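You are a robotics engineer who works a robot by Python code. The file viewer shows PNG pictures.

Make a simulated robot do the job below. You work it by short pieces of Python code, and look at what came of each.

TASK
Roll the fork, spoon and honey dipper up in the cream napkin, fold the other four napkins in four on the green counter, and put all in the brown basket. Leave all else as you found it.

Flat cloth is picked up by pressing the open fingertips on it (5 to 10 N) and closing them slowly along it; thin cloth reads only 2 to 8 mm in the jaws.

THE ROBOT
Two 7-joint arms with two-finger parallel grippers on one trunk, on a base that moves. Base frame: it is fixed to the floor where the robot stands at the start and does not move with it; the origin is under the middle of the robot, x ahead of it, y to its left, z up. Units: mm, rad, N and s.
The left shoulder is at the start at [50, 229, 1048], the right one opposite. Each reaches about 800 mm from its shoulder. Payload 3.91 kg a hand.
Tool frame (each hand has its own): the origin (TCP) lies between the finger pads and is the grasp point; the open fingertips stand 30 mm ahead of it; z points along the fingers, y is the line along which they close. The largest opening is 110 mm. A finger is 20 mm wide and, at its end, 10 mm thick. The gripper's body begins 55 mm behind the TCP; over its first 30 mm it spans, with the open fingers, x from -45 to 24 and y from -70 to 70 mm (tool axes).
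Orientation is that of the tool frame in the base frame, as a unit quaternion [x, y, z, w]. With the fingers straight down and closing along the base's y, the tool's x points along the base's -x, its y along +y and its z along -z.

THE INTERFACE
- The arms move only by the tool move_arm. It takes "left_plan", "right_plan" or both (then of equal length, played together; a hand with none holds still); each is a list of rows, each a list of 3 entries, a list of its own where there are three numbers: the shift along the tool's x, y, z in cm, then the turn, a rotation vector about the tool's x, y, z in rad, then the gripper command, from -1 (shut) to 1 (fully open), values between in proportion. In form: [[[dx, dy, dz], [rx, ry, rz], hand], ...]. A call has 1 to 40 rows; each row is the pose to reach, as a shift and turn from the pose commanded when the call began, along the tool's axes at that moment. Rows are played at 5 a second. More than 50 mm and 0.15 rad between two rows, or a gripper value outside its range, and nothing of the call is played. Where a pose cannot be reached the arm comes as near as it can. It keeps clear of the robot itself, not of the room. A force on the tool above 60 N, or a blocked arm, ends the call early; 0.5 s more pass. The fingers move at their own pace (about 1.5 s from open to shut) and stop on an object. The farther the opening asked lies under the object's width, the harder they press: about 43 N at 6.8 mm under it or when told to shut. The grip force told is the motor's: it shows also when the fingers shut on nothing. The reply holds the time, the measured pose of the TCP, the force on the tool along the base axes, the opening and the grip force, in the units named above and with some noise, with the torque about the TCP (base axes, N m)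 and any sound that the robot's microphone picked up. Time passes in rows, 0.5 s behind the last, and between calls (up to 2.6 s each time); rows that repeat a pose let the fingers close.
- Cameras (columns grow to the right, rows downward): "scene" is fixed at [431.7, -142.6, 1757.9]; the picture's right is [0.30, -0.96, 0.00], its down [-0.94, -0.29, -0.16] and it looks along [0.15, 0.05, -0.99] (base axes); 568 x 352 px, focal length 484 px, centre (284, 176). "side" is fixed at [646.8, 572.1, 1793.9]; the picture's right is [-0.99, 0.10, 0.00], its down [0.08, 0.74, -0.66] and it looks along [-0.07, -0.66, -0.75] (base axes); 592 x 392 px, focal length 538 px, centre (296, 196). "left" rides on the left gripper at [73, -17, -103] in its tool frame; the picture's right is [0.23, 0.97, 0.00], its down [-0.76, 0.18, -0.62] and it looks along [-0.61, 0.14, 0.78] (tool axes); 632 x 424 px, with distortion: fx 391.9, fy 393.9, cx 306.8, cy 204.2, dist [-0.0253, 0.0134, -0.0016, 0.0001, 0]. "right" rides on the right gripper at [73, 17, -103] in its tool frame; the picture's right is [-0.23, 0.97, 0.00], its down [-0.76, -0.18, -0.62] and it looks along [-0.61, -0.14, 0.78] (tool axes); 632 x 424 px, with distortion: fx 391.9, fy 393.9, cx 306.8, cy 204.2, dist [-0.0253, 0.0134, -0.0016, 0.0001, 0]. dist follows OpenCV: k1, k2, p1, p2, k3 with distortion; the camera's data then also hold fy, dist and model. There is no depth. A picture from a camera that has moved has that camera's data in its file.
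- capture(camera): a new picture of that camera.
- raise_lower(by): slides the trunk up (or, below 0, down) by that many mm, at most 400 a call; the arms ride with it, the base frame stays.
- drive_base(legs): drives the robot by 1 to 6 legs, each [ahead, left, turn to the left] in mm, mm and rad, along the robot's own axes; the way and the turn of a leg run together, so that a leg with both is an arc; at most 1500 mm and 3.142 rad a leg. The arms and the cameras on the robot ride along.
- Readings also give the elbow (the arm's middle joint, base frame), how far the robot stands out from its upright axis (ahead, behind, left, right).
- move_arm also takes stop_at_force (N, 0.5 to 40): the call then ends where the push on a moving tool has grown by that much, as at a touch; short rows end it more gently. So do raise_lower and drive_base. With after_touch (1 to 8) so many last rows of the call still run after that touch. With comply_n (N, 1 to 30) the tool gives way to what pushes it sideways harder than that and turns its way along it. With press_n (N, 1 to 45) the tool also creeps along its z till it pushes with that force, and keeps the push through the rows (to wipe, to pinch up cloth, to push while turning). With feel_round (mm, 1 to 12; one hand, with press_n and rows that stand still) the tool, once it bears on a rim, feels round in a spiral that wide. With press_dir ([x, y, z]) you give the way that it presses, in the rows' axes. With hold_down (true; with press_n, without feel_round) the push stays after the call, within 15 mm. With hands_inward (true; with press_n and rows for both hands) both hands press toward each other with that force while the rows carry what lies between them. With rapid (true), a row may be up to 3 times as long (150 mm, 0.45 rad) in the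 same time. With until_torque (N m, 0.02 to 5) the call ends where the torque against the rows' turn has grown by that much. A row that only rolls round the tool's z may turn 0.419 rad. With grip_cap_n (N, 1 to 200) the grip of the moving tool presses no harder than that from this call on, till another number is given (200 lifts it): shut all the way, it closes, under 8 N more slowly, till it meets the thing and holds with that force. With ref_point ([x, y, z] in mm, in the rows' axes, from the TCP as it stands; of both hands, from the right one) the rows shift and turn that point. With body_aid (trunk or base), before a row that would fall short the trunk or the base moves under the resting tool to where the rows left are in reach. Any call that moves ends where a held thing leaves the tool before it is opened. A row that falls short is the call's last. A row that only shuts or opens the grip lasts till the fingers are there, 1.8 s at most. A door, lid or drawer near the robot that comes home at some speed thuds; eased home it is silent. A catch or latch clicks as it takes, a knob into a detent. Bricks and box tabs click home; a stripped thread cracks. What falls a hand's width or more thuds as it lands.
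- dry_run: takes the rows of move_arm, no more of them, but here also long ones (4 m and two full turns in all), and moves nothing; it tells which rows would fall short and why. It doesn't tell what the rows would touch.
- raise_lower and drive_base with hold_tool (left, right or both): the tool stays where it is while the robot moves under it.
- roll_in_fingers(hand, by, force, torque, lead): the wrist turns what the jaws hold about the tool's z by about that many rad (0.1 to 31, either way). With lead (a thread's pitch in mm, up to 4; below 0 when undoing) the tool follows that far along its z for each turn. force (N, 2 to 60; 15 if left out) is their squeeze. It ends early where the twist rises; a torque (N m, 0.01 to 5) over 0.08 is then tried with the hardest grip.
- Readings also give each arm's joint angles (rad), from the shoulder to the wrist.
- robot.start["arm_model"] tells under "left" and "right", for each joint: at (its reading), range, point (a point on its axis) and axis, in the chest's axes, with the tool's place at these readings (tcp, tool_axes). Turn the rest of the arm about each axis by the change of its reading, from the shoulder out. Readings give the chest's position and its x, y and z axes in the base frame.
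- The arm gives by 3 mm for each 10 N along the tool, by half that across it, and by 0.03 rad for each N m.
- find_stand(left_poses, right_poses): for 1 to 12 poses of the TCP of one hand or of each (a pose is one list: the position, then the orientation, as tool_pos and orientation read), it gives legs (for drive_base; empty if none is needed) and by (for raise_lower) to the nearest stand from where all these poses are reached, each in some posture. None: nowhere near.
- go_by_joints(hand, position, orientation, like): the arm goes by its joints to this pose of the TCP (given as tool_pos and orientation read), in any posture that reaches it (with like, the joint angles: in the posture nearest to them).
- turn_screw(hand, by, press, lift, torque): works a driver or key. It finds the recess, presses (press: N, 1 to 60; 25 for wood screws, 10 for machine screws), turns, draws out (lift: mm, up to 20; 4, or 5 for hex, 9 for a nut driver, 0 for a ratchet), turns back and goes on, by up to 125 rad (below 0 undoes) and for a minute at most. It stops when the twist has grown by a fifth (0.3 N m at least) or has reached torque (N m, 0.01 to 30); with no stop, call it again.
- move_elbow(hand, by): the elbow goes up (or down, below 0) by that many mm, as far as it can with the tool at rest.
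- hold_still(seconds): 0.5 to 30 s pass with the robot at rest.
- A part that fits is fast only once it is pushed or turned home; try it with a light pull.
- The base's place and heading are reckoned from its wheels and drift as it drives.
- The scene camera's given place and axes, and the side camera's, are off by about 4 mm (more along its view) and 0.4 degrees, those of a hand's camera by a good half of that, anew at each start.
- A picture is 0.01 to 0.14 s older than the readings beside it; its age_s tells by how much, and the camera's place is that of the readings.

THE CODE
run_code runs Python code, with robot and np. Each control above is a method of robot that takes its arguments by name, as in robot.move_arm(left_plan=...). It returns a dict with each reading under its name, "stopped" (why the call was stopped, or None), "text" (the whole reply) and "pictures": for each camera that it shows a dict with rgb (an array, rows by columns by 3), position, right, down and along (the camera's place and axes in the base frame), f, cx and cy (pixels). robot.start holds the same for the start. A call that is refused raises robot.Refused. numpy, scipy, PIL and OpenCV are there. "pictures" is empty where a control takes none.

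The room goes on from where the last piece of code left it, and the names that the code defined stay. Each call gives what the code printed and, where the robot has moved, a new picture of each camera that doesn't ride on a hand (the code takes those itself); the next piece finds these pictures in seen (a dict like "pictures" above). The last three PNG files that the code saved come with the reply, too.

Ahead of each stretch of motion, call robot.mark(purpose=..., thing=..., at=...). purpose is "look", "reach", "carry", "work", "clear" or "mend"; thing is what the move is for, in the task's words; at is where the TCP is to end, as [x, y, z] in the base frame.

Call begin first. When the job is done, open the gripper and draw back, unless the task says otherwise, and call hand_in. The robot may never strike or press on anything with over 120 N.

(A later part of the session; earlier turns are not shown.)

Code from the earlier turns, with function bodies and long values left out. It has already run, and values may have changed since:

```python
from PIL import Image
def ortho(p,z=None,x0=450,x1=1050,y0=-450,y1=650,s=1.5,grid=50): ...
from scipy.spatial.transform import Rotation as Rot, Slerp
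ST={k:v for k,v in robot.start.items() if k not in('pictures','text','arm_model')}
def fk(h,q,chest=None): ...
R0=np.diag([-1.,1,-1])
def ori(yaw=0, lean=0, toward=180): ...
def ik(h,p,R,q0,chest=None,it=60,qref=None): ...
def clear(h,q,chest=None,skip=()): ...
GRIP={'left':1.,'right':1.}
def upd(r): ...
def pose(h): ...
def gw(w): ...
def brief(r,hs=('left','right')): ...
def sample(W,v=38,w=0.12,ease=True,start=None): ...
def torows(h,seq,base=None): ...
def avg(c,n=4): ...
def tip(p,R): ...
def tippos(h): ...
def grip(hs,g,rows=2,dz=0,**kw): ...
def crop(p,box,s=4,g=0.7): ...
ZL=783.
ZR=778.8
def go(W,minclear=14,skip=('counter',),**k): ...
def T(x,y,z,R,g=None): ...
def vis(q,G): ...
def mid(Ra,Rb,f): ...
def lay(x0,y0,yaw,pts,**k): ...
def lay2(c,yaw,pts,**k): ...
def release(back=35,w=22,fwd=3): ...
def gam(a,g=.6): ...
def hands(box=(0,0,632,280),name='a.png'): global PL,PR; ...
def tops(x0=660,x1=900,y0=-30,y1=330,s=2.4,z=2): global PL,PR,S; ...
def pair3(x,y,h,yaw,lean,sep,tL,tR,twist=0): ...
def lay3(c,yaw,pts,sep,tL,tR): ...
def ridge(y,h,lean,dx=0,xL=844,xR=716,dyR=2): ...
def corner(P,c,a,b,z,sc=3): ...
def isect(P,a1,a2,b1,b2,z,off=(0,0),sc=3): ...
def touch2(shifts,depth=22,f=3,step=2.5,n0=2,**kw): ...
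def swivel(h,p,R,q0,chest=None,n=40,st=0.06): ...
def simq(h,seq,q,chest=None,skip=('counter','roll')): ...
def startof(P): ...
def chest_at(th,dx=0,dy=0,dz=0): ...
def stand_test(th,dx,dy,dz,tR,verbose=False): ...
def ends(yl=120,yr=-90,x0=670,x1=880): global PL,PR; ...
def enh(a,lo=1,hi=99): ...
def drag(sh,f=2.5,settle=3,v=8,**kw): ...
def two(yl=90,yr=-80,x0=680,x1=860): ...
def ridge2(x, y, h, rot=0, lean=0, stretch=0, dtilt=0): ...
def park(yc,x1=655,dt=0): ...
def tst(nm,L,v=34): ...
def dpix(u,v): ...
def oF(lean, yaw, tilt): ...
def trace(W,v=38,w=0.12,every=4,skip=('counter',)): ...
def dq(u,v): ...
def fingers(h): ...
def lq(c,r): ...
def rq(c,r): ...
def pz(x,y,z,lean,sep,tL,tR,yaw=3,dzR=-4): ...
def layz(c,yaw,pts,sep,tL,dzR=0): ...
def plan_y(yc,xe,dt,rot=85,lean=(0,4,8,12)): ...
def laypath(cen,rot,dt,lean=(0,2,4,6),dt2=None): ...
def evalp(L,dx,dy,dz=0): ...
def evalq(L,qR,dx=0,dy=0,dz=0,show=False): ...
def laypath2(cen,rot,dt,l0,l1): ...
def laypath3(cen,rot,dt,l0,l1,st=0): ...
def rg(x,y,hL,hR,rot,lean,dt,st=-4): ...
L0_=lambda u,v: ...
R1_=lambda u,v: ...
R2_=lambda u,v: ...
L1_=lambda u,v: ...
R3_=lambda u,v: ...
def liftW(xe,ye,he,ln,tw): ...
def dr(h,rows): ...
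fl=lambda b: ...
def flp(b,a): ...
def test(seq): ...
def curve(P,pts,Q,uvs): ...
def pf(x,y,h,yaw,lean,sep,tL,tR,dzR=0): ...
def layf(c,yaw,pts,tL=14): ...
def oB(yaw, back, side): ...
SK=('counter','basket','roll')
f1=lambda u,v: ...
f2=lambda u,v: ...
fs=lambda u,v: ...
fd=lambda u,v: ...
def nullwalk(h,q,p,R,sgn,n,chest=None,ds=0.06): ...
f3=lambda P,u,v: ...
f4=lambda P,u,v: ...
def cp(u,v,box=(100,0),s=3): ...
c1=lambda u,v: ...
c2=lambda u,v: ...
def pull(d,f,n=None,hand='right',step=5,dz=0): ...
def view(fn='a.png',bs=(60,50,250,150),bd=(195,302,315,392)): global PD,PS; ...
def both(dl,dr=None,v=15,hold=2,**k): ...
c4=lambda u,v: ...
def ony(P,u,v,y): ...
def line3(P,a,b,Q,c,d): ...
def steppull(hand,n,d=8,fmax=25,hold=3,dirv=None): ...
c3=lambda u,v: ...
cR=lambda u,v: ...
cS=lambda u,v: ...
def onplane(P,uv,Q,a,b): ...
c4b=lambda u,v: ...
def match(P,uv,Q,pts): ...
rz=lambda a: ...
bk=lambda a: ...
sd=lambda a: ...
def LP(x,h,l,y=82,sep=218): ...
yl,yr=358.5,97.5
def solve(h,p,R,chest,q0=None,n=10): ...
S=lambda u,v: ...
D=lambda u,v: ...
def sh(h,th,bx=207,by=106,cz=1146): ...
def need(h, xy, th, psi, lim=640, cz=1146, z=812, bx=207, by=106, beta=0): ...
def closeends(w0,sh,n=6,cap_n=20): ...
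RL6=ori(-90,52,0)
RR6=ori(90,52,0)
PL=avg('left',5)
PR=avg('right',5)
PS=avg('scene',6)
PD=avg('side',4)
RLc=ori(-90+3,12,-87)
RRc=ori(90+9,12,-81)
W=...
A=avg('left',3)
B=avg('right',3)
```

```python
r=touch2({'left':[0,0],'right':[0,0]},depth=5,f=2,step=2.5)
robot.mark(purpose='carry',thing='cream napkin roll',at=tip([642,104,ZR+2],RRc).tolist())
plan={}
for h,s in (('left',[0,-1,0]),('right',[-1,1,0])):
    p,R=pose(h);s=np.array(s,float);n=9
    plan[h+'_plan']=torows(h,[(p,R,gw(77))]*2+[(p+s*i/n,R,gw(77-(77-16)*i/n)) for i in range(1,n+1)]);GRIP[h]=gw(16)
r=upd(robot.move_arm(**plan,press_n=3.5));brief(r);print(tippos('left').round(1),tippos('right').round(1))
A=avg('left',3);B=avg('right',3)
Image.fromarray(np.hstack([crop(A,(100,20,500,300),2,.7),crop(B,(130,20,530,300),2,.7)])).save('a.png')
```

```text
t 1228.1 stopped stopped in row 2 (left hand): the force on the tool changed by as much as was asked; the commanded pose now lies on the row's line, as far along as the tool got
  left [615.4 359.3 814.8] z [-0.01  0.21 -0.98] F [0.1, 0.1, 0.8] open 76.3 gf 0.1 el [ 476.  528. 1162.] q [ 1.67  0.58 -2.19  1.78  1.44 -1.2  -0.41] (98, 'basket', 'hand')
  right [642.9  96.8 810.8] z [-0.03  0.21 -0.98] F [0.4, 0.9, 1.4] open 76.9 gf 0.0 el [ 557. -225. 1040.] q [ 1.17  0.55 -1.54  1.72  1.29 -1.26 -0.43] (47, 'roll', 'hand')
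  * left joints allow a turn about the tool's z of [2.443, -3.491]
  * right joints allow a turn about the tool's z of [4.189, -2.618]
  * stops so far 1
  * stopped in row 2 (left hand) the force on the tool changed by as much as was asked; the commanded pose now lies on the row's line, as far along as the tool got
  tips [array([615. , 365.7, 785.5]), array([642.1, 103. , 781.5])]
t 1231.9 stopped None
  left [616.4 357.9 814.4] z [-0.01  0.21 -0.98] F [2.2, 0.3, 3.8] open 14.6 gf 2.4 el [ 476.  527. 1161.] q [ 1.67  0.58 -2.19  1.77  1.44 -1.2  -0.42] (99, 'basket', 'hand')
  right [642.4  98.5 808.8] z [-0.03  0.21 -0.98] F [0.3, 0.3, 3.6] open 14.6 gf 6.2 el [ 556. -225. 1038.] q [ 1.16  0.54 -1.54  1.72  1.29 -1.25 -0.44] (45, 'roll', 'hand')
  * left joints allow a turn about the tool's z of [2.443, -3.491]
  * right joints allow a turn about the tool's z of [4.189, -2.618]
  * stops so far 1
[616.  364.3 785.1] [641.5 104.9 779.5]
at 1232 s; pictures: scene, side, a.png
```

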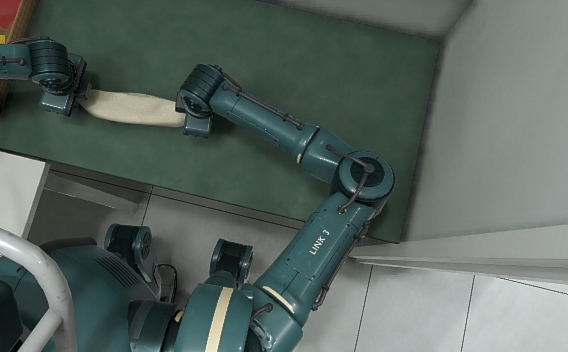

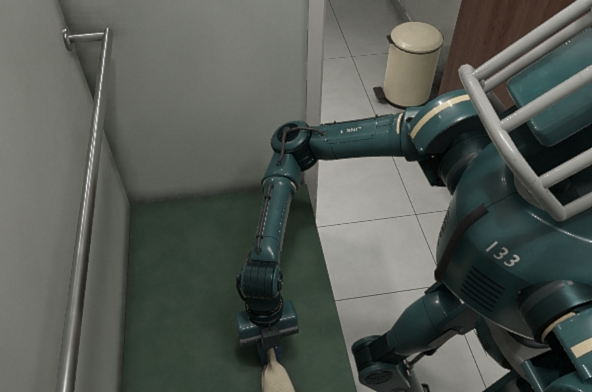

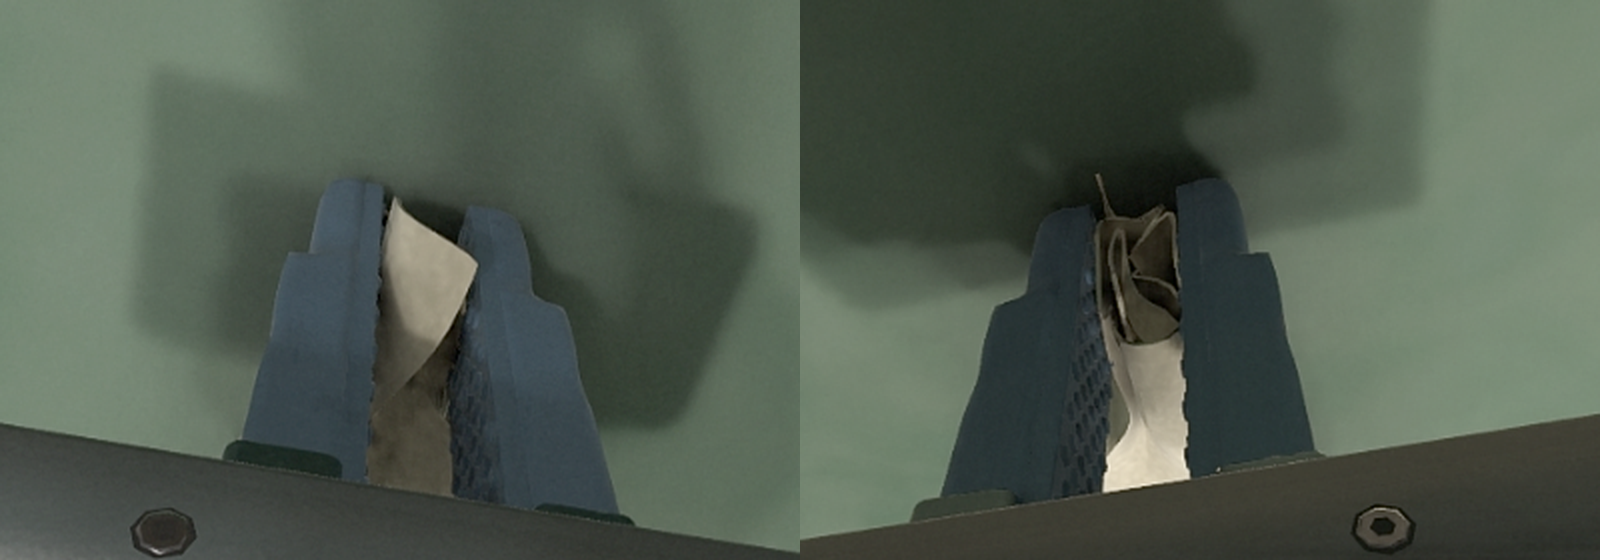

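```python
r=grip(['left','right'],-1,rows=1,grip_cap_n=20)
robot.mark(purpose='carry',thing='cream napkin roll',at=tip([625,120,ZR+45],RRc).tolist())
r=both([0,1,40],[0,-1,40],v=8,hold=3)
A=avg('left',3);B=avg('right',3)
Image.fromarray(np.hstack([crop(A,(100,20,500,300),2,.7),crop(B,(130,20,530,300),2,.7)])).save('a.png')
view('c.png',(40,50,230,160),(230,320,330,392))
```

```text
t 1233.0 stopped None
  left [614.7 357.5 814.3] z [-0.01  0.21 -0.98] F [0.3, -1.9, 3.4] open 4.0 gf 43.2 el [ 476.  528. 1161.] q [ 1.67  0.58 -2.19  1.78  1.44 -1.2  -0.41] (99, 'basket', 'hand')
  right [641.5  98.6 809. ] z [-0.03  0.21 -0.98] F [0.0, 1.2, 3.9] open 4.7 gf 31.3 el [ 556. -225. 1038.] q [ 1.16  0.54 -1.54  1.72  1.28 -1.25 -0.44] (45, 'roll', 'hand')
  * left_mean force [1.39, -0.51, 3.72]
  * right_mean force [-0.08, 0.91, 3.95]
  * left joints allow a turn about the tool's z of [2.443, -3.491]
  * right joints allow a turn about the tool's z of [4.189, -2.618]
  * stops so far 1
t 1235.3 stopped None
  left [615.7 358.9 852.7] z [-0.01  0.21 -0.98] F [0.3, -0.9, -0.2] open 4.3 gf 22.6 el [ 467.  537. 1181.] q [ 1.74  0.62 -2.15  1.83  1.49 -1.26 -0.44] (119, 'basket', 'hand')
  right [642.5  97.6 848. ] z [-0.03  0.21 -0.98] F [0.2, 1.7, 0.9] open 4.7 gf 21.9 el [ 560. -230. 1054.] q [ 1.22  0.56 -1.49  1.78  1.34 -1.32 -0.41] (68, 'part', 'upper')
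  * left_mean force [0.29, -0.85, -0.17]
  * right_mean force [0.24, 1.7, 1.02]
  * left joints allow a turn about the tool's z of [2.443, -3.491]
  * right joints allow a turn about the tool's z of [3.491, -2.618]
  * stops so far 1
tips [615. 365. 823.] [642. 104. 819.] 262.5
at 1235 s; pictures: scene, side, a.png, c.png
```

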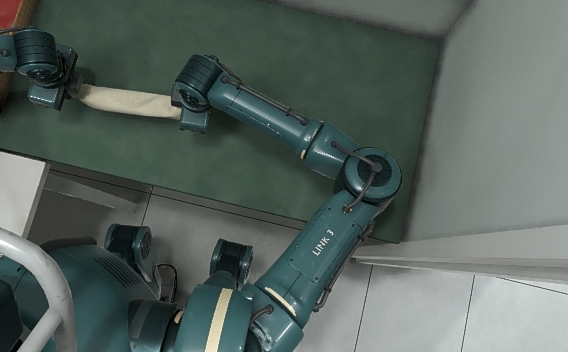

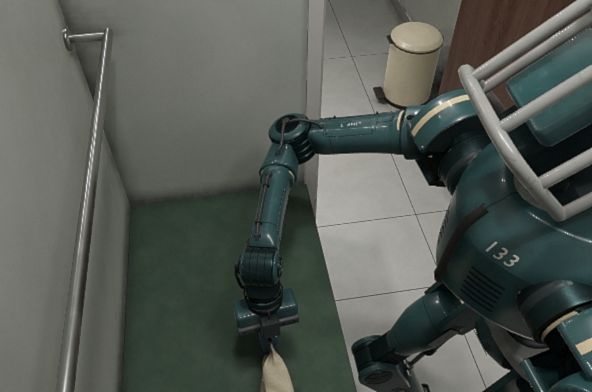

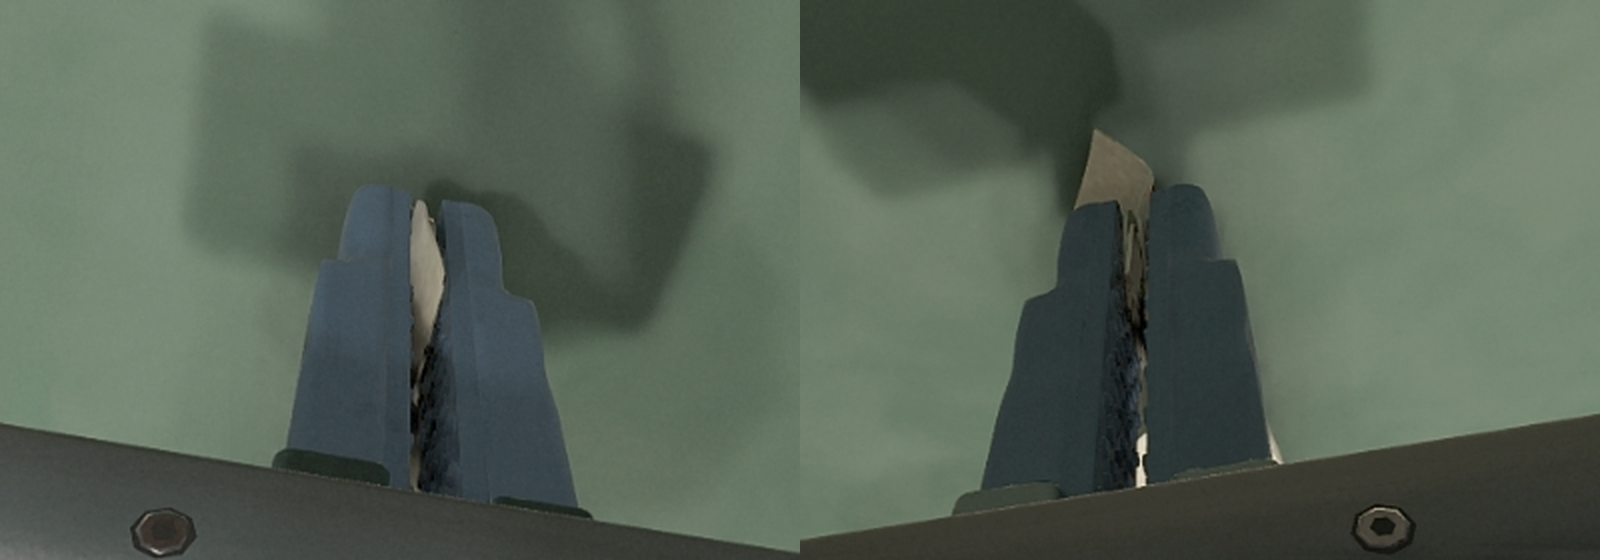

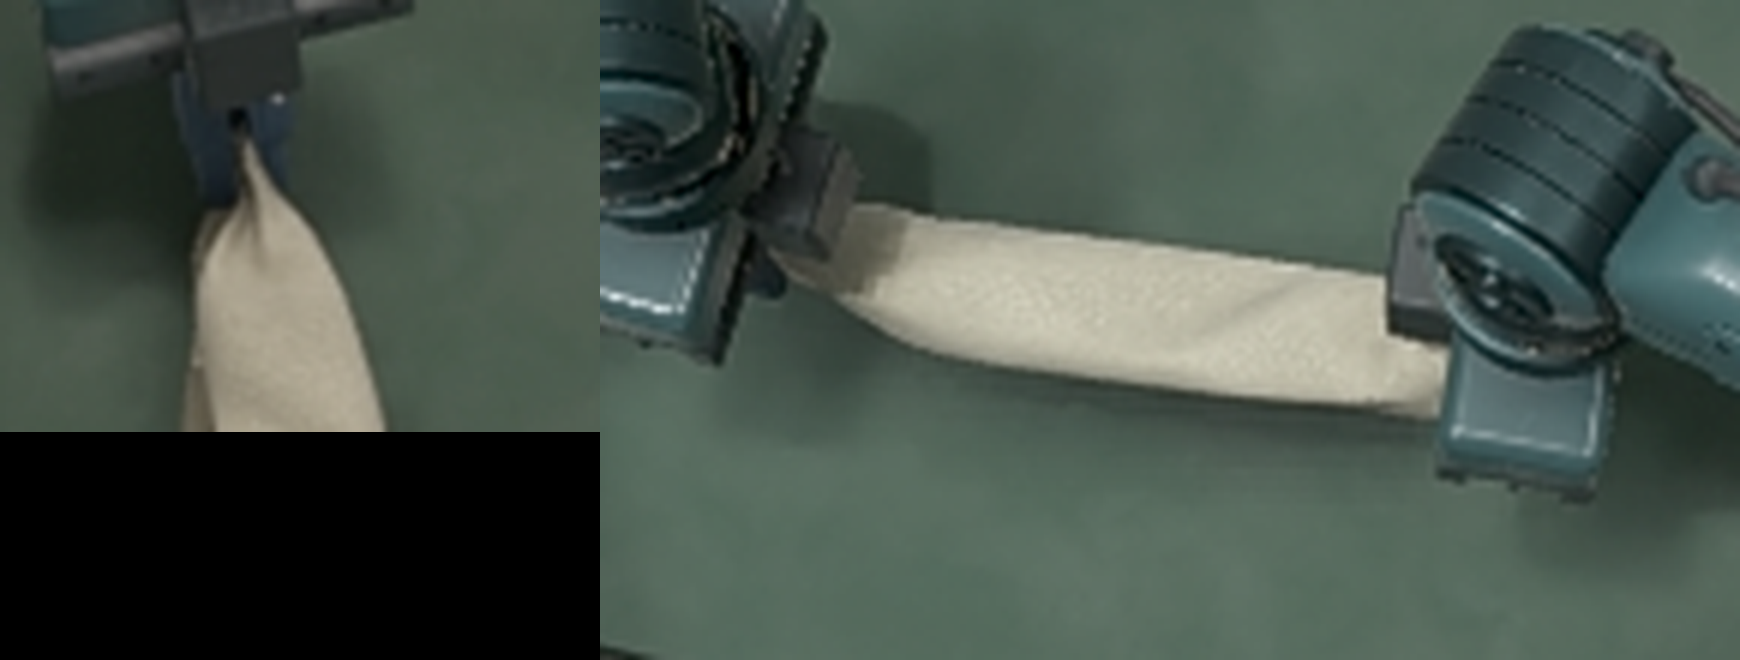

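```python
pl,Rl0=tippos('left'),pose('left')[1];pr,Rr0=tippos('right'),pose('right')[1]
dv=pl-pr;D0=np.linalg.norm(dv[:2]);psi0=np.degrees(np.arctan2(-dv[0],dv[1]));print(D0,psi0)
def RP(cx,cy,z,psi,Ll=12,Lr=12,beta=0,g=None,d=None):
    # both hands' poses for the roll: centre, height (left frame), yaw, leans along it, turn about it
    d=D0 if d is None else d
    a=np.radians(psi);u=np.array([-np.sin(a),np.cos(a)]);c=np.array([cx,cy]);B=ori(0,beta,psi)@R0.T
    l=c+d/2*u;r_=c-d/2*u
    return {'left':T(l[0],l[1],z,B@ori(-90+psi-2,Ll,-90+psi),g),'right':T(r_[0],r_[1],z-4,B@ori(90+psi+2,Lr,-90+psi),g)}
def WW(*ps): return {h:[p[h] for p in ps] for h in ('left','right')}
for th in (0.45,0.5,0.55):
    print(th,[(cx,z,need('right',np.array([cx,558]),th,0,598,1146,z,202,130),need('left',np.array([cx,820]),th,0,598,1146,z,202,130)) for cx,z in [(560,812),(575,812),(590,850),(590,900)]])
W1=WW(RP(650,215,870,-2),RP(670,205,905,-10))
trace(W1,v=16,skip=SK,every=5)
# ride along with the base
S_=sample(W1,v=16);Q={}
for h in S_:
    q=np.array(ST[h+'_joint angles'])
    for p,R,g in S_[h]: q,e=ik(h,p,R,q)
    Q[h]=q
    print(h,'sweep',min(clear(h,q,chest_at(th,-5*(th-.124)/.376,24*(th-.124)/.376),skip=SK) for th in np.linspace(.124,.5,9)))
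ch=chest_at(.5,-5,24)
for h in Q: t,R_,_,_=fk(h,Q[h],ch);print(h,(t+30*R_[:,2]).round())
for h in Q:
    q=Q[h];t,R_,_,_=fk(h,q,ch);prev=(t,R_)
    for wp in [RP(600,500,905,5,14,14),RP(585,685,900,0,20,20),RP(565,689,812,0,19,19)]:
        p,R,_=wp[h]
        for s in np.linspace(0,1,11)[1:]: q,e=ik(h,prev[0]+(p-prev[0])*s,Slerp([0,1],Rot.from_matrix([prev[1],R]))(s).as_matrix(),q,ch)
        prev=(p,R);print(h,round(e,1),q.round(2),fk(h,q,ch)[2][3].round(),clear(h,q,ch,skip=SK))
```

```text
262.50415207979614 5.744714813905357
0.45 [(560, 812, 18, 13), (575, 812, 20, 17), (590, 850, 20, 19), (590, 900, 18, 17)]
0.5 [(560, 812, 15, 17), (575, 812, 17, 22), (590, 850, 17, 24), (590, 900, 15, 21)]
0.55 [(560, 812, 12, 22), (575, 812, 14, 27), (590, 850, 13, 30), (590, 900, 12, 26)]
    left 4 0 [ 1.81  0.53 -2.07  1.7   1.6  -1.34 -0.66] [ 480.  515. 1201.] (187, 'back', 'hand')
    left 8 0 [ 1.83  0.47 -2.02  1.57  1.65 -1.39 -0.86] [ 489.  498. 1211.] (155, 'back', 'hand')
  worst (151, 'white', 'hand', 0)
    right 4 0 [ 1.29  0.64 -1.43  1.88  1.39 -1.41 -0.21] [ 557. -251. 1077.] (47, 'part', 'upper')
    right 8 0 [ 1.34  0.66 -1.39  1.92  1.42 -1.46 -0.07] [ 557. -257. 1091.] (40, 'part', 'upper')
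  worst (40, 'part', 'upper', 7)
every row is in reach
gap 162.3
left sweep (154, 'back', 'hand')
right sweep (39, 'part', 'upper')
left [571. 519. 905.]
right [623. 262. 901.]
left 0.0 [ 1.8   0.54 -2.05  1.31  1.62 -1.35 -1.28] [ 305.  611. 1199.] (198, 'white', 'hand')
left 0.0 [ 1.64  0.49 -2.04  0.63  1.63 -1.25 -1.93] [ 322.  605. 1158.] (102, 'left', 'hand')
left 0.0 [ 1.49  0.51 -2.04  0.6   1.63 -1.1  -1.93] [ 317.  607. 1114.] (94, 'left', 'hand')
right 0.0 [ 1.36  0.34 -1.41  1.63  1.35 -1.43  0.07] [ 655.   19. 1088.] (210, 'white', 'hand')
right 0.0 [ 1.39 -0.26 -1.4   0.83  1.3  -1.26 -0.04] [ 565.  179. 1097.] (185, 'white', 'hand')
right 0.0 [ 1.24 -0.34 -1.49  0.7   1.24 -1.13 -0.07] [ 538.  189. 1056.] (96, 'white', 'hand')
at 1235 s; pictures: scene, side
```

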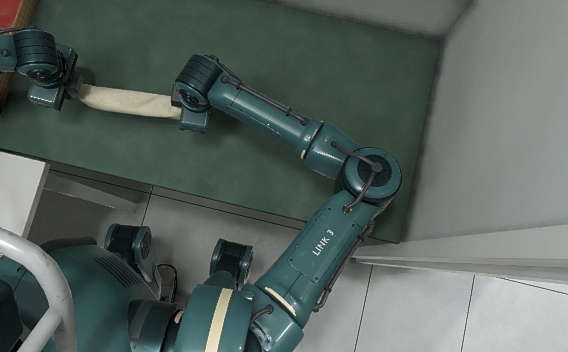

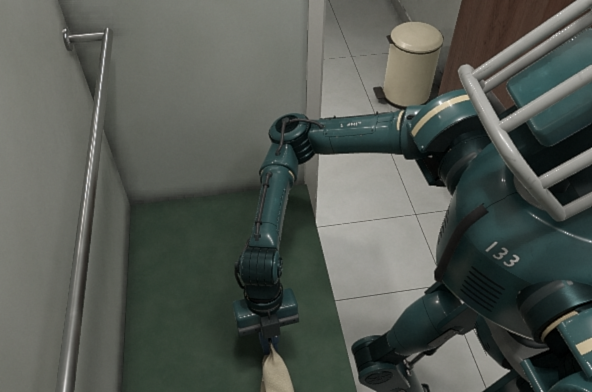

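```python
robot.mark(purpose='carry',thing='cream napkin roll',at=[600,315,930])
W1=WW(RP(640,248,870,0),RP(668,268,908,-8))
trace(W1,v=16,skip=SK,every=5)
r=go(W1,v=16,skip=SK)
sw={h:min(clear(h,ST[h+'_joint angles'],chest_at(th,-5*(th-.124)/.356,24*(th-.124)/.356),skip=SK) for th in np.linspace(.124,.48,9)) for h in ('left','right')};print(sw)
assert min(v[0] for v in sw.values())>35
r=upd(robot.drive_base(legs=[[2.5,24.5,0.356]]));brief(r);print(ST['robot x, y, heading'],ST['chest position'],ST['stands out'],tippos('left').round(),tippos('right').round())
A=avg('left',3);B=avg('right',3)
Image.fromarray(np.hstack([crop(A,(0,0,632,424),1,.8),crop(B,(0,0,632,424),1,.8)])).save('a.png')
```

```text
left 4 0 [ 1.84  0.65 -2.1   1.75  1.59 -1.35 -0.7 ] [ 457.  543. 1206.] (194, 'back', 'hand')
    left 8 0 [ 1.86  0.62 -2.07  1.61  1.63 -1.38 -0.94] [ 460.  537. 1213.] (157, 'back', 'hand')
  worst (151, 'white', 'hand', 0)
    right 4 0 [ 1.31  0.52 -1.43  1.83  1.38 -1.43 -0.16] [ 572. -217. 1077.] (79, 'part', 'upper')
    right 8 0 [ 1.36  0.46 -1.4   1.79  1.4  -1.47 -0.04] [ 580. -200. 1090.] (96, 'part', 'upper')
  worst (68, 'part', 'upper', 0)
every row is in reach
gap 162.3
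t 1237.5 stopped None
  left [685.3 391.7 938. ] z [ 0.03  0.21 -0.98] F [0.1, -0.2, -0.1] open 4.3 gf 23.0 el [ 460.  537. 1213.] q [ 1.87  0.62 -2.06  1.61  1.63 -1.38 -0.93] (155, 'basket', 'hand')
  right [648.9 132.6 932.6] z [ 0.03  0.2  -0.98] F [0.4, 1.0, 0.7] open 4.7 gf 22.0 el [ 580. -197. 1087.] q [ 1.35  0.46 -1.4   1.78  1.4  -1.48 -0.04] (99, 'part', 'upper')
  * left joints allow a turn about the tool's z of [1.92, -4.014]
  * right joints allow a turn about the tool's z of [3.142, -2.967]
  * stops so far 1
{'left': (156, 'back', 'hand'), 'right': (98, 'part', 'upper')}
t 1246.1 stopped None
  left [552.6 562.4 937.6] z [-0.04  0.21 -0.98] F [0.3, -0.1, 0.0] open 4.3 gf 22.7 el [ 291.  621. 1213.] q [ 1.86  0.62 -2.06  1.61  1.63 -1.38 -0.93] (101, 'basket', 'hand')
  right [608.4 307.3 933. ] z [-0.04  0.2  -0.98] F [0.0, 1.3, 1.0] open 4.7 gf 21.9 el [ 658.  -26. 1088.] q [ 1.35  0.46 -1.4   1.78  1.4  -1.48 -0.04] (185, 'roll', 'hand')
  * stops so far 1
[199.6, 133.6, 0.473] [203.7, 130.5, 1146.0] [560.0, 300.0, 470.0, 410.0] [551. 569. 908.] [607. 313. 904.]
at 1247 s; pictures: scene, side, a.png
```

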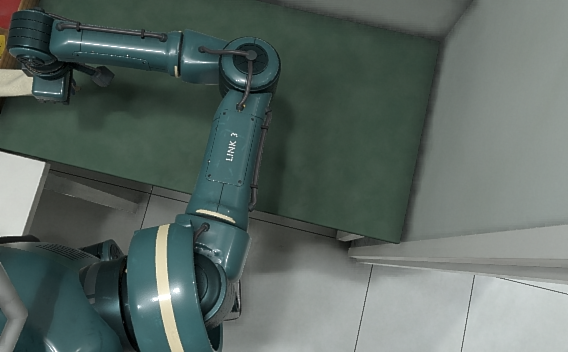

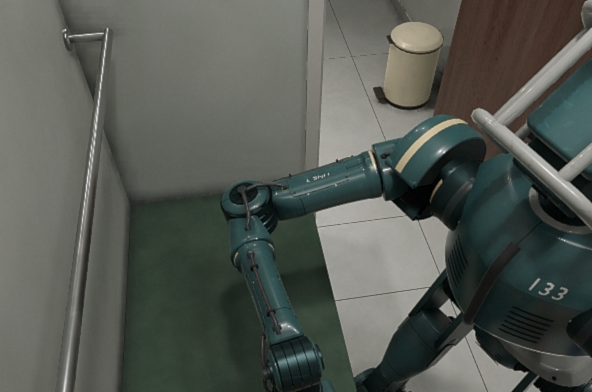

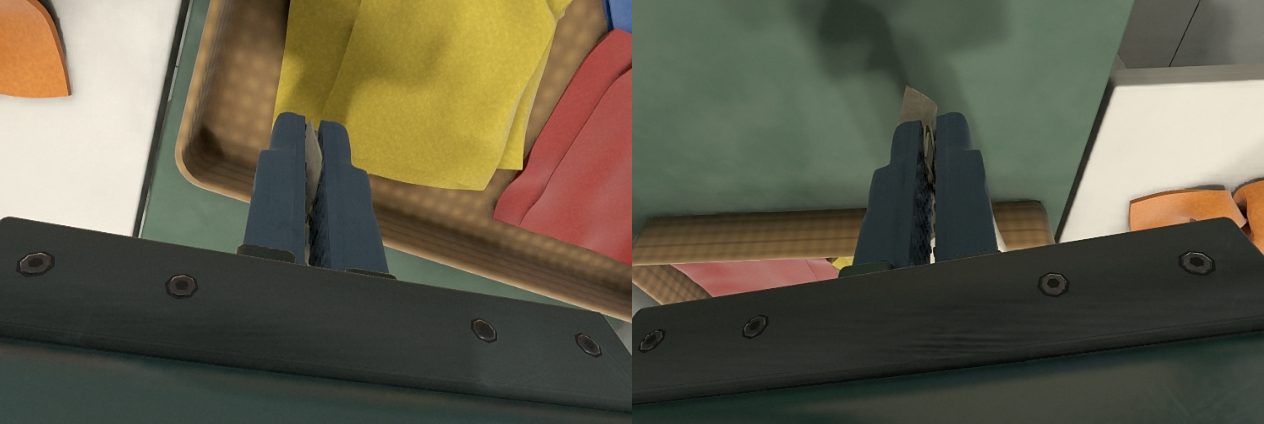

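```python
A1=avg('left',6);B1=avg('right',6)
Image.fromarray(np.hstack([gam(ortho(A1,840,440,800,440,740,2.5,20)),gam(ortho(A1,792,440,800,440,740,2.5,20))])).save('a.png')
Image.fromarray(np.hstack([gam(ortho(B1,840,440,800,380,680,2.5,20)),gam(ortho(B1,779,440,800,380,680,2.5,20))])).save('b.png')
```

```text
at 1251 s; pictures: a.png, b.png
```

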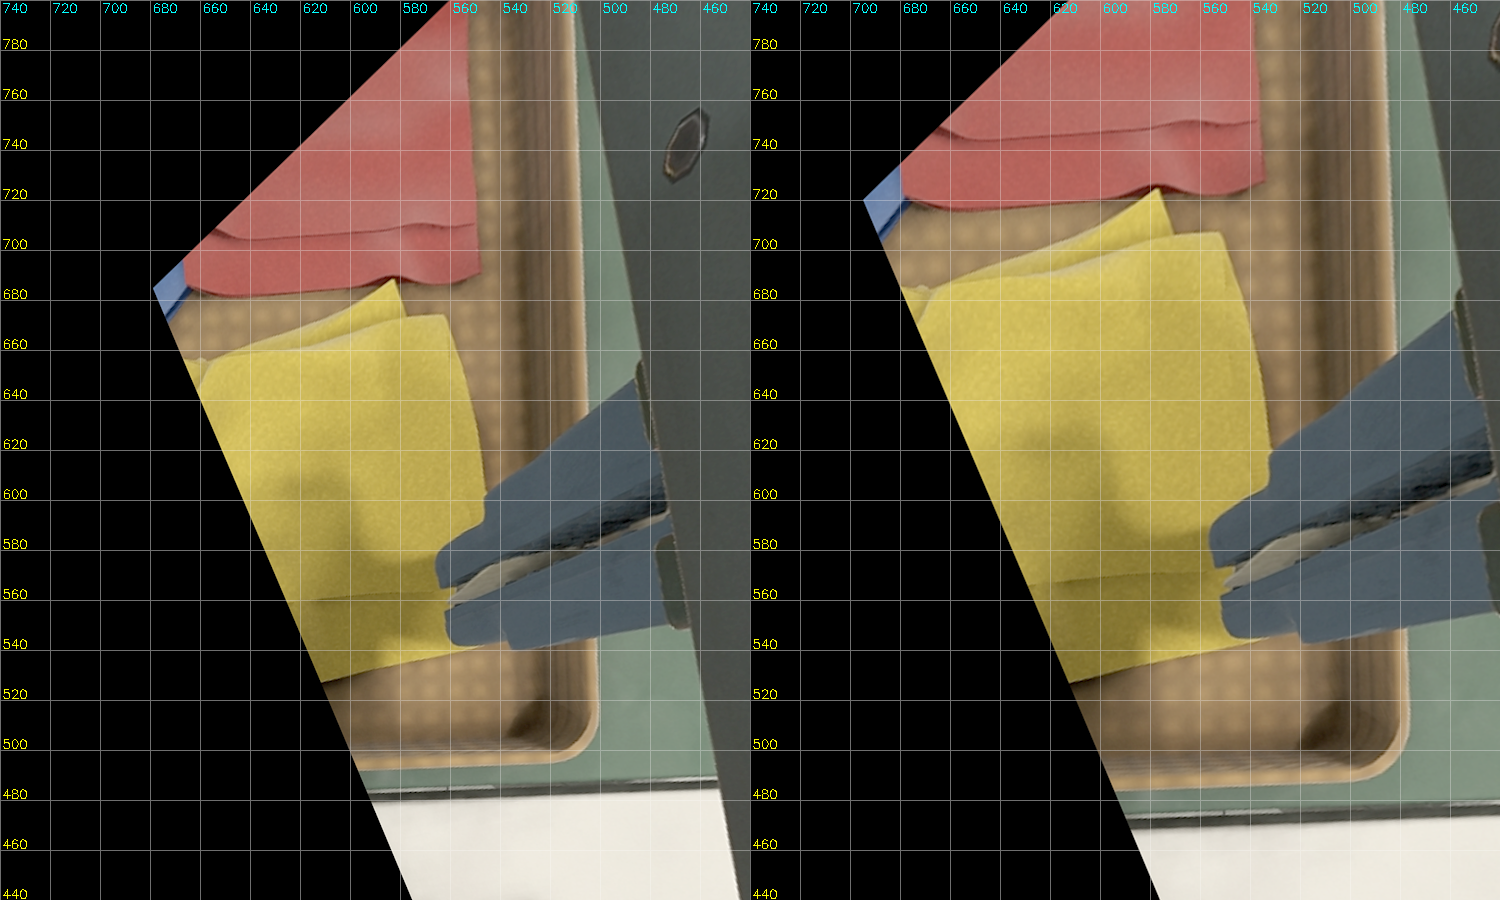

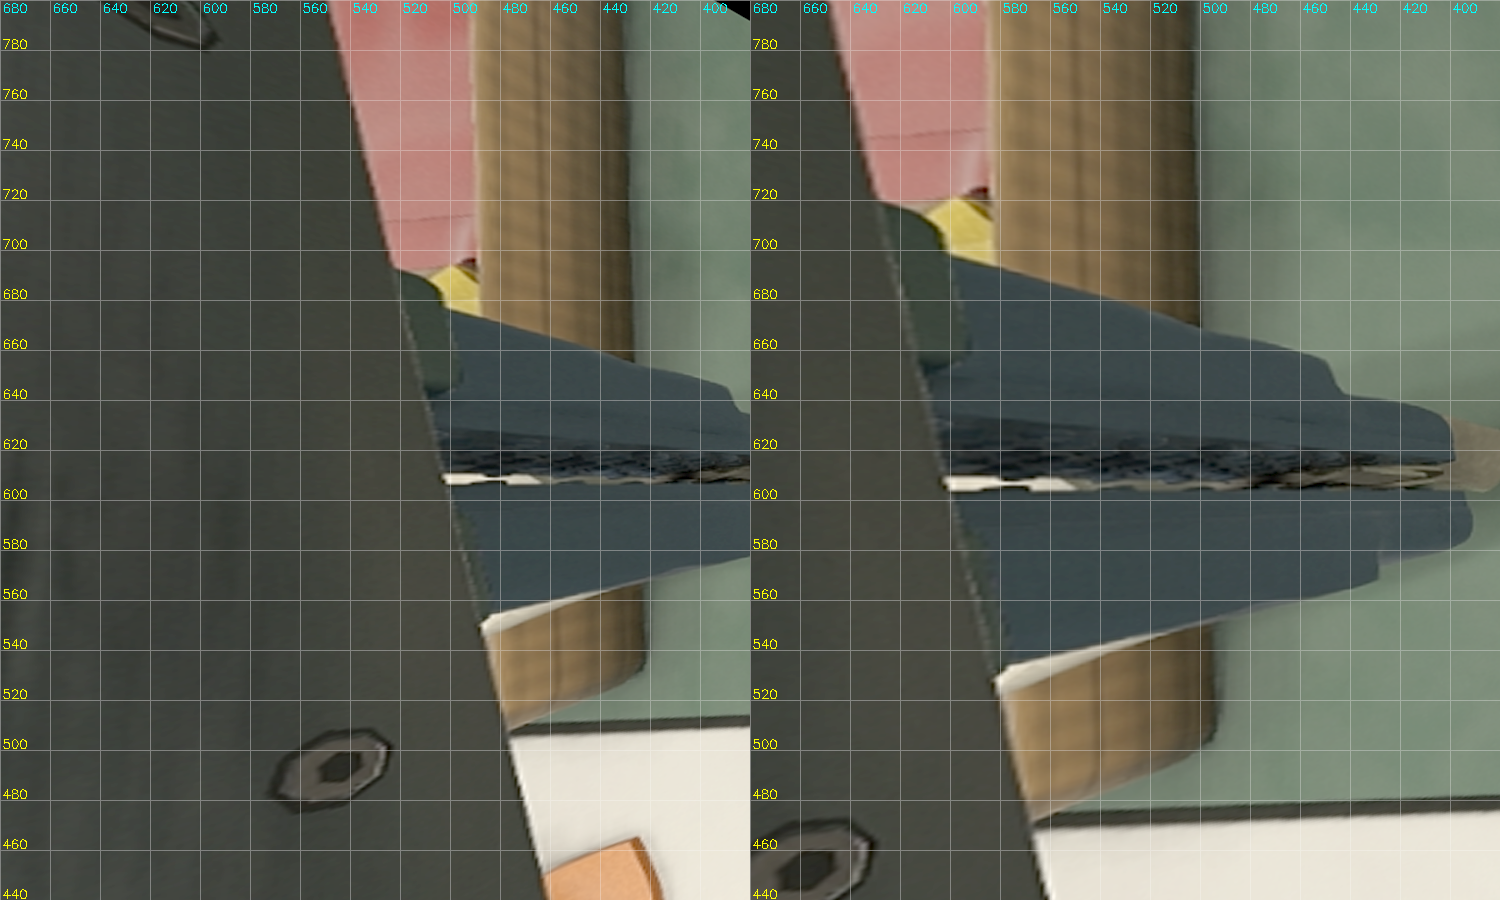

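```python
robot.mark(purpose='carry',thing='cream napkin roll',at=[580,545,915])
W2=WW(RP(586,570,905,6,15,15),RP(588,680,884,1.5,20,19))
trace(W2,v=20,skip=SK,every=4)
W3=WW(RP(586,570,905,6,15,15),RP(588,680,884,1.5,20,19),RP(572,682,806,1.5,20,19))
trace(W3,v=20,skip=SK,every=40)
```

```text
left 3 0 [ 1.84  0.65 -2.08  1.44  1.61 -1.36 -1.18] [ 285.  627. 1205.] (195, 'white', 'hand')
    left 7 0 [ 1.79  0.64 -2.08  1.18  1.61 -1.32 -1.47] [ 290.  627. 1192.] (193, 'white', 'hand')
    left 11 0 [ 1.68  0.58 -2.08  0.84  1.61 -1.25 -1.76] [ 311.  617. 1167.] (126, 'left', 'hand')
    left 13 0 [ 1.64  0.54 -2.07  0.71  1.62 -1.22 -1.85] [ 321.  611. 1156.] (107, 'left', 'hand')
  worst (107, 'left', 'hand', 13)
    right 3 0 [ 1.36  0.27 -1.4   1.58  1.37 -1.45 -0.  ] [ 648.   30. 1087.] (209, 'white', 'hand')
    right 7 0 [ 1.38  0.05 -1.41  1.3   1.33 -1.39 -0.  ] [ 623.   94. 1089.] (197, 'white', 'hand')
    right 11 0 [ 1.37 -0.21 -1.41  0.91  1.3  -1.29 -0.08] [ 576.  159. 1089.] (179, 'white', 'hand')
    right 13 0 [ 1.37 -0.3  -1.4   0.75  1.3  -1.25 -0.13] [ 556.  179. 1091.] (173, 'white', 'hand')
  worst (173, 'white', 'hand', 13)
every row is in reach
gap 150.9
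    left 17 0 [ 1.5   0.54 -2.08  0.68  1.61 -1.09 -1.82] [ 319.  611. 1117.] (96, 'white', 'hand')
  worst (96, 'white', 'hand', 17)
    right 17 0 [ 1.23 -0.35 -1.48  0.66  1.25 -1.12 -0.15] [ 535.  185. 1054.] (95, 'white', 'hand')
  worst (95, 'white', 'hand', 17)
every row is in reach
gap 150.8
at 1252 s; pictures: scene, side
```

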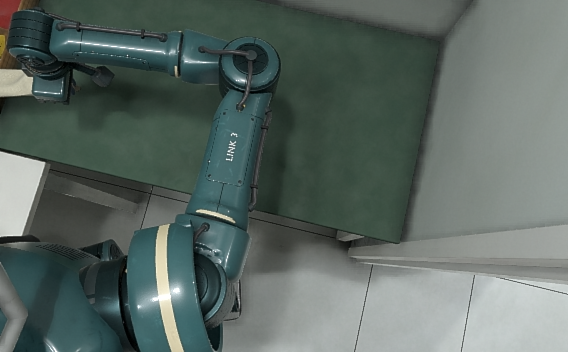

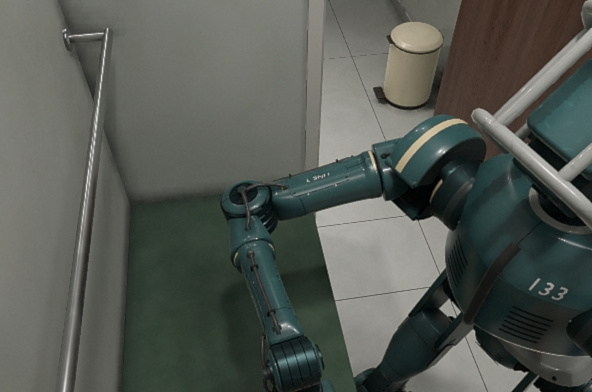

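```python
r=go(W2,v=20,skip=SK,hold=1)
print(tippos('left').round(),tippos('right').round())
A=avg('left',4);B=avg('right',4)
Image.fromarray(np.hstack([crop(A,(0,0,632,424),1,.8),crop(B,(0,0,632,424),1,.8)])).save('a.png')
Image.fromarray(np.hstack([gam(ortho(A,835,460,760,680,920,2.5,20)),gam(ortho(A,794,460,760,680,920,2.5,20)),gam(ortho(B,790,460,760,480,720,2.5,20))])).save('b.png')
```

```text
t 1257.7 stopped None
  left [584.3 800.7 911.7] z [-0.01  0.34 -0.94] F [-0.3, -0.2, 0.1] open 4.3 gf 22.9 el [ 318.  613. 1153.] q [ 1.63  0.55 -2.03  0.72  1.58 -1.23 -1.84] (68, 'basket', 'hand')
  right [592.3 539.3 907.8] z [-0.    0.32 -0.95] F [0.0, 1.5, 1.0] open 4.7 gf 22.0 el [ 554.  180. 1088.] q [ 1.36 -0.3  -1.38  0.74  1.27 -1.26 -0.13] (73, 'basket', 'hand')
  * left joints allow a turn about the tool's z of [1.047, -4.887]
  * right joints allow a turn about the tool's z of [3.142, -2.793]
  * stops so far 1
[584. 811. 884.] [592. 549. 879.]
at 1258 s; pictures: scene, side, a.png, b.png
```

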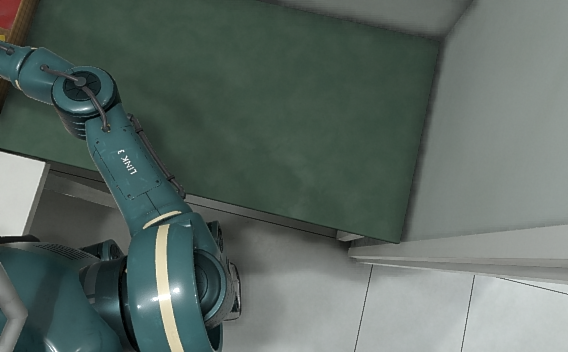

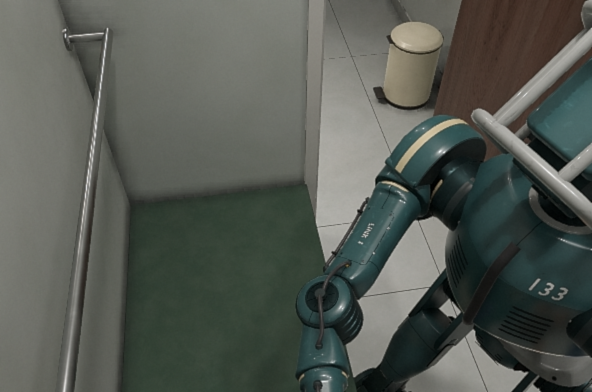

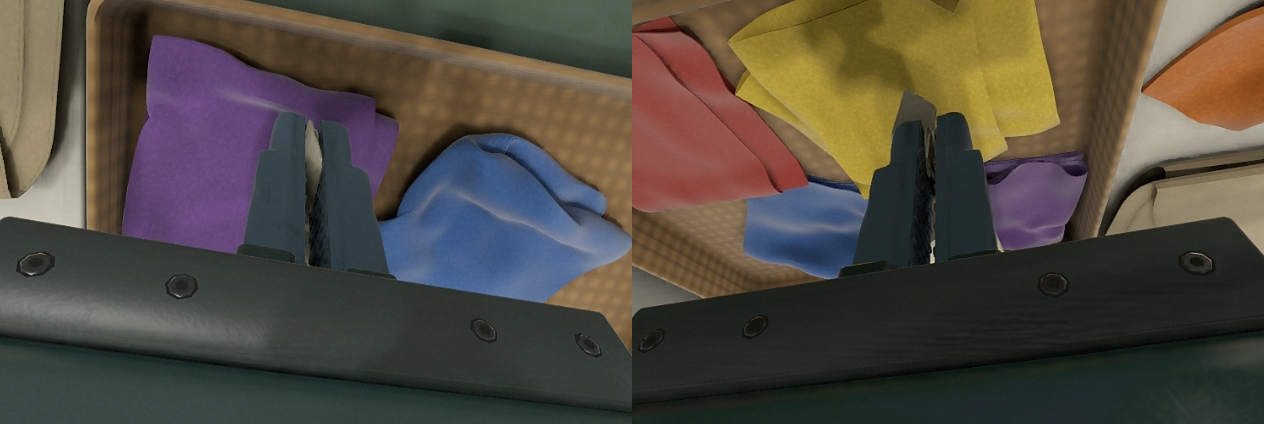

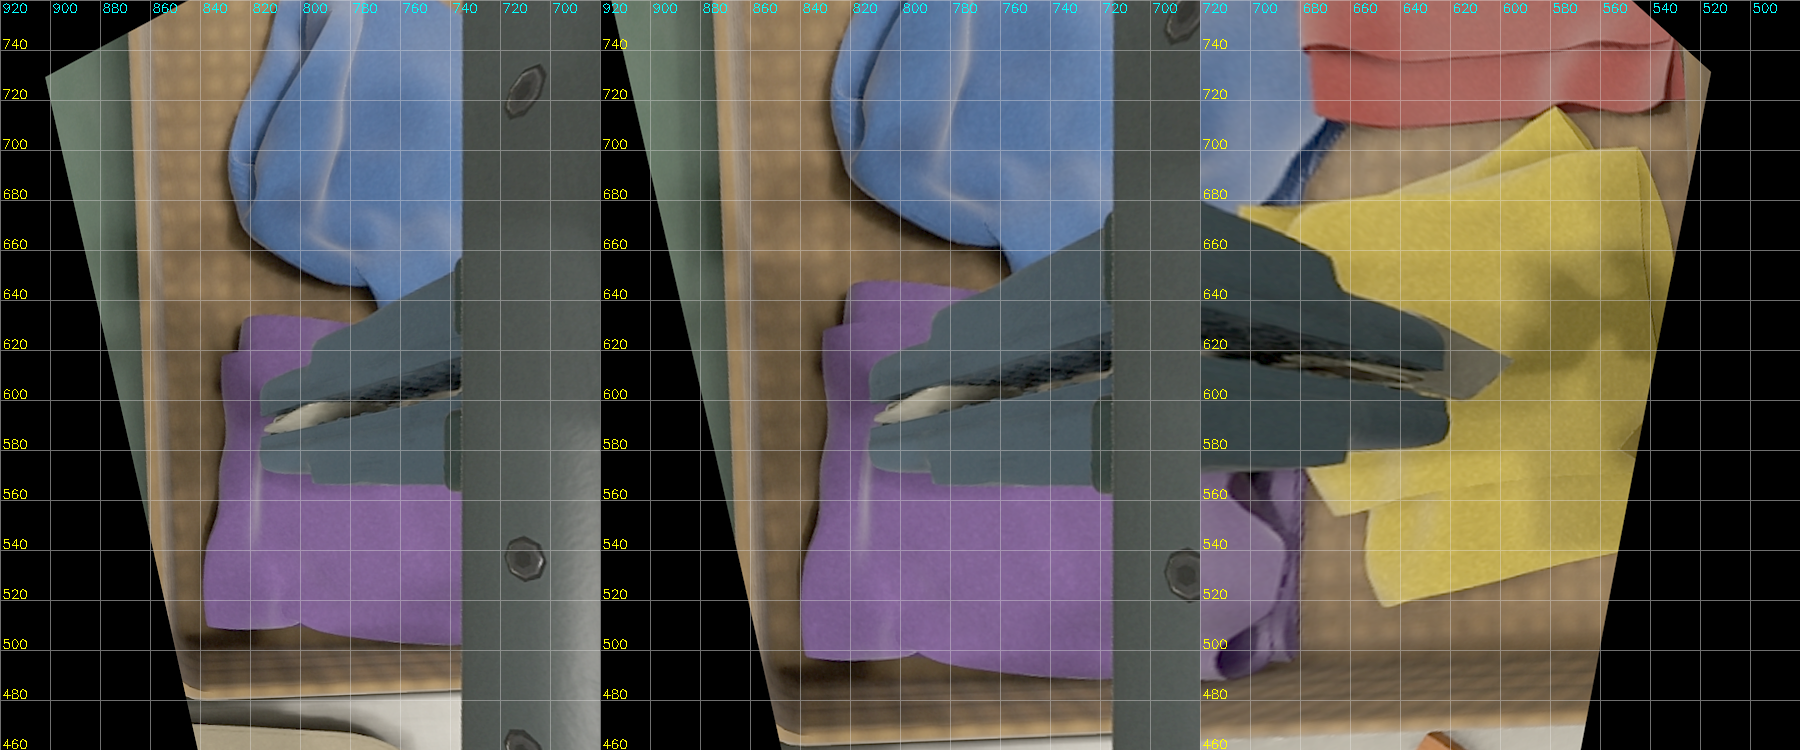

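```python
robot.mark(purpose='carry',thing='cream napkin roll',at=[584,541,832])
W3=WW(RP(592,682,836,1.5,20,19),RP(580,682,808,1.5,20,19,d=D0-1))
trace(W3,v=[12,6],skip=SK,every=40)
r=go(W3,v=[12,6],skip=SK,hold=3)
print(tippos('left').round(),tippos('right').round())
A=avg('left',4);B=avg('right',4)
Image.fromarray(np.hstack([crop(A,(60,0,560,300),2,.7),crop(B,(70,0,570,300),2,.7)])).save('a.png')
```

```text
left 10 0 [ 1.48  0.51 -2.03  0.62  1.58 -1.11 -1.85] [ 326.  606. 1111.] (102, 'white', 'hand')
  worst (102, 'white', 'hand', 10)
    right 10 0 [ 1.23 -0.36 -1.43  0.62  1.23 -1.13 -0.19] [ 533.  187. 1054.] (101, 'white', 'hand')
  worst (101, 'white', 'hand', 10)
every row is in reach
gap 149.0
t 1260.6 stopped None
  left [577.1 802.5 837.1] z [-0.01  0.34 -0.94] F [-0.1, 0.6, 0.6] open 4.3 gf 22.5 el [ 329.  603. 1114.] q [ 1.49  0.5  -2.08  0.61  1.63 -1.1  -1.86] (-7, 'basket', 'hand')
  right [583.2 541.5 832.9] z [-0.01  0.33 -0.94] F [-0.1, 1.0, 1.2] open 4.7 gf 22.1 el [ 534.  186. 1055.] q [ 1.24 -0.35 -1.46  0.63  1.25 -1.12 -0.18] (14, 'basket', 'hand')
  * left_mean force [0.01, 0.52, 0.53]
  * right_mean force [0.09, 1.01, 1.16]
  * left joints allow a turn about the tool's z of [1.047, -4.887]
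  * right joints allow a turn about the tool's z of [3.142, -2.793]
  * stops so far 1
[577. 813. 809.] [583. 551. 805.]
at 1261 s; pictures: scene, side, a.png
```

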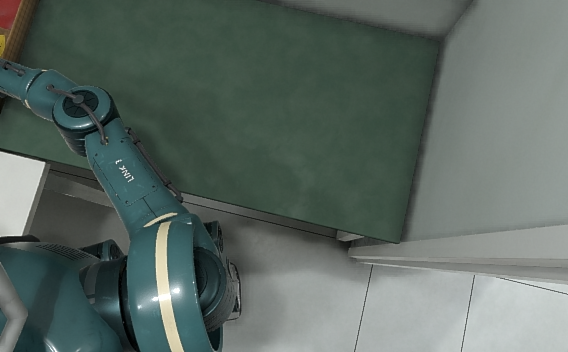

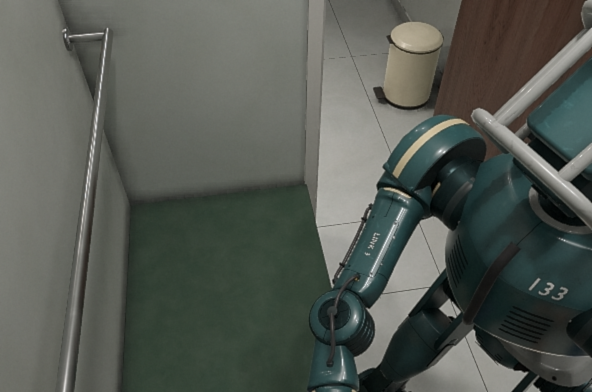

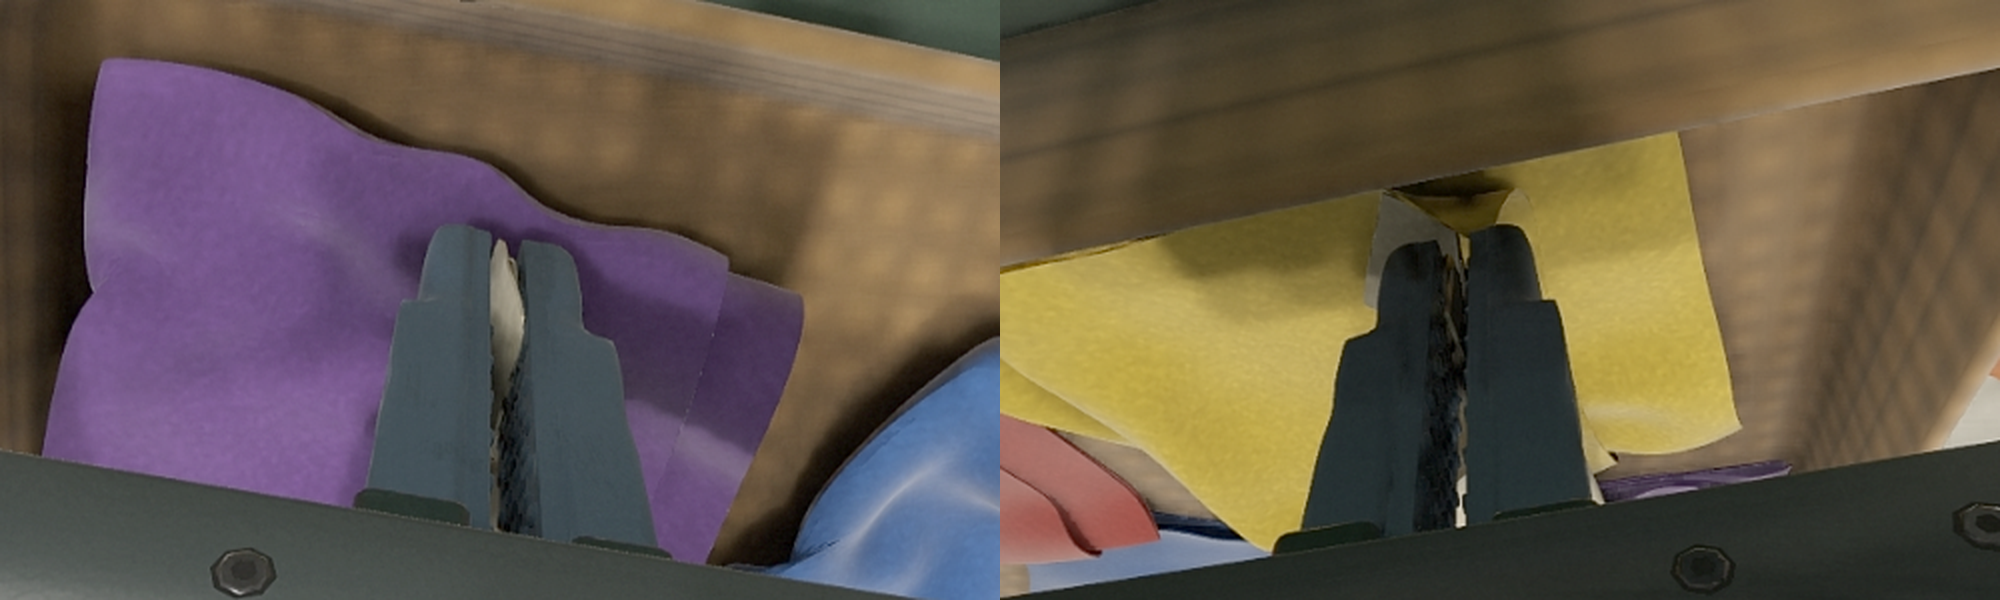

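```python
robot.mark(purpose='clear',thing='cream napkin roll',at=[583,535,925])
W4=WW(RP(580,682,807,1.5,20,19,g=gw(14),d=D0-1),RP(580,682,810,1.5,20,19,g=gw(44),d=D0),RP(580,682,850,1.5,20,19,g=gw(56),d=D0+4),RP(580,678,900,1.5,20,19,g=gw(70),d=D0+4))
r=go(W4,v=[2,3,10,16],skip=SK,hold=2,grip_cap_n=200)
print(tippos('left').round(),tippos('right').round())
A=avg('left',5);B=avg('right',5)
Image.fromarray(np.hstack([crop(A,(0,0,632,330),2,.75),])).save('a.png')
Image.fromarray(np.hstack([crop(B,(0,0,632,330),2,.75),])).save('b.png')
```

```text
t 1263.3 stopped None
  left [577.  801.2 928.6] z [-0.01  0.34 -0.94] F [-0.1, 0.2, 0.6] open 68.8 gf 0.0 el [ 307.  620. 1165.] q [ 1.68  0.59 -2.04  0.79  1.58 -1.26 -1.82] (84, 'basket', 'hand')
  right [583.8 535.  924.3] z [-0.01  0.33 -0.94] F [0.0, 1.4, 1.6] open 68.2 gf 0.0 el [ 563.  173. 1092.] q [ 1.37 -0.27 -1.36  0.84  1.27 -1.3  -0.08] (90, 'basket', 'hand')
  * left_mean force [-0.22, 0.11, 0.75]
  * right_mean force [-0.03, 1.45, 1.7]
  * left joints allow a turn about the tool's z of [1.047, -4.712]
  * right joints allow a turn about the tool's z of [3.142, -2.793]
  * stops so far 1
[577. 812. 900.] [583. 545. 896.]
at 1263 s; pictures: scene, side, a.png, b.png
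```

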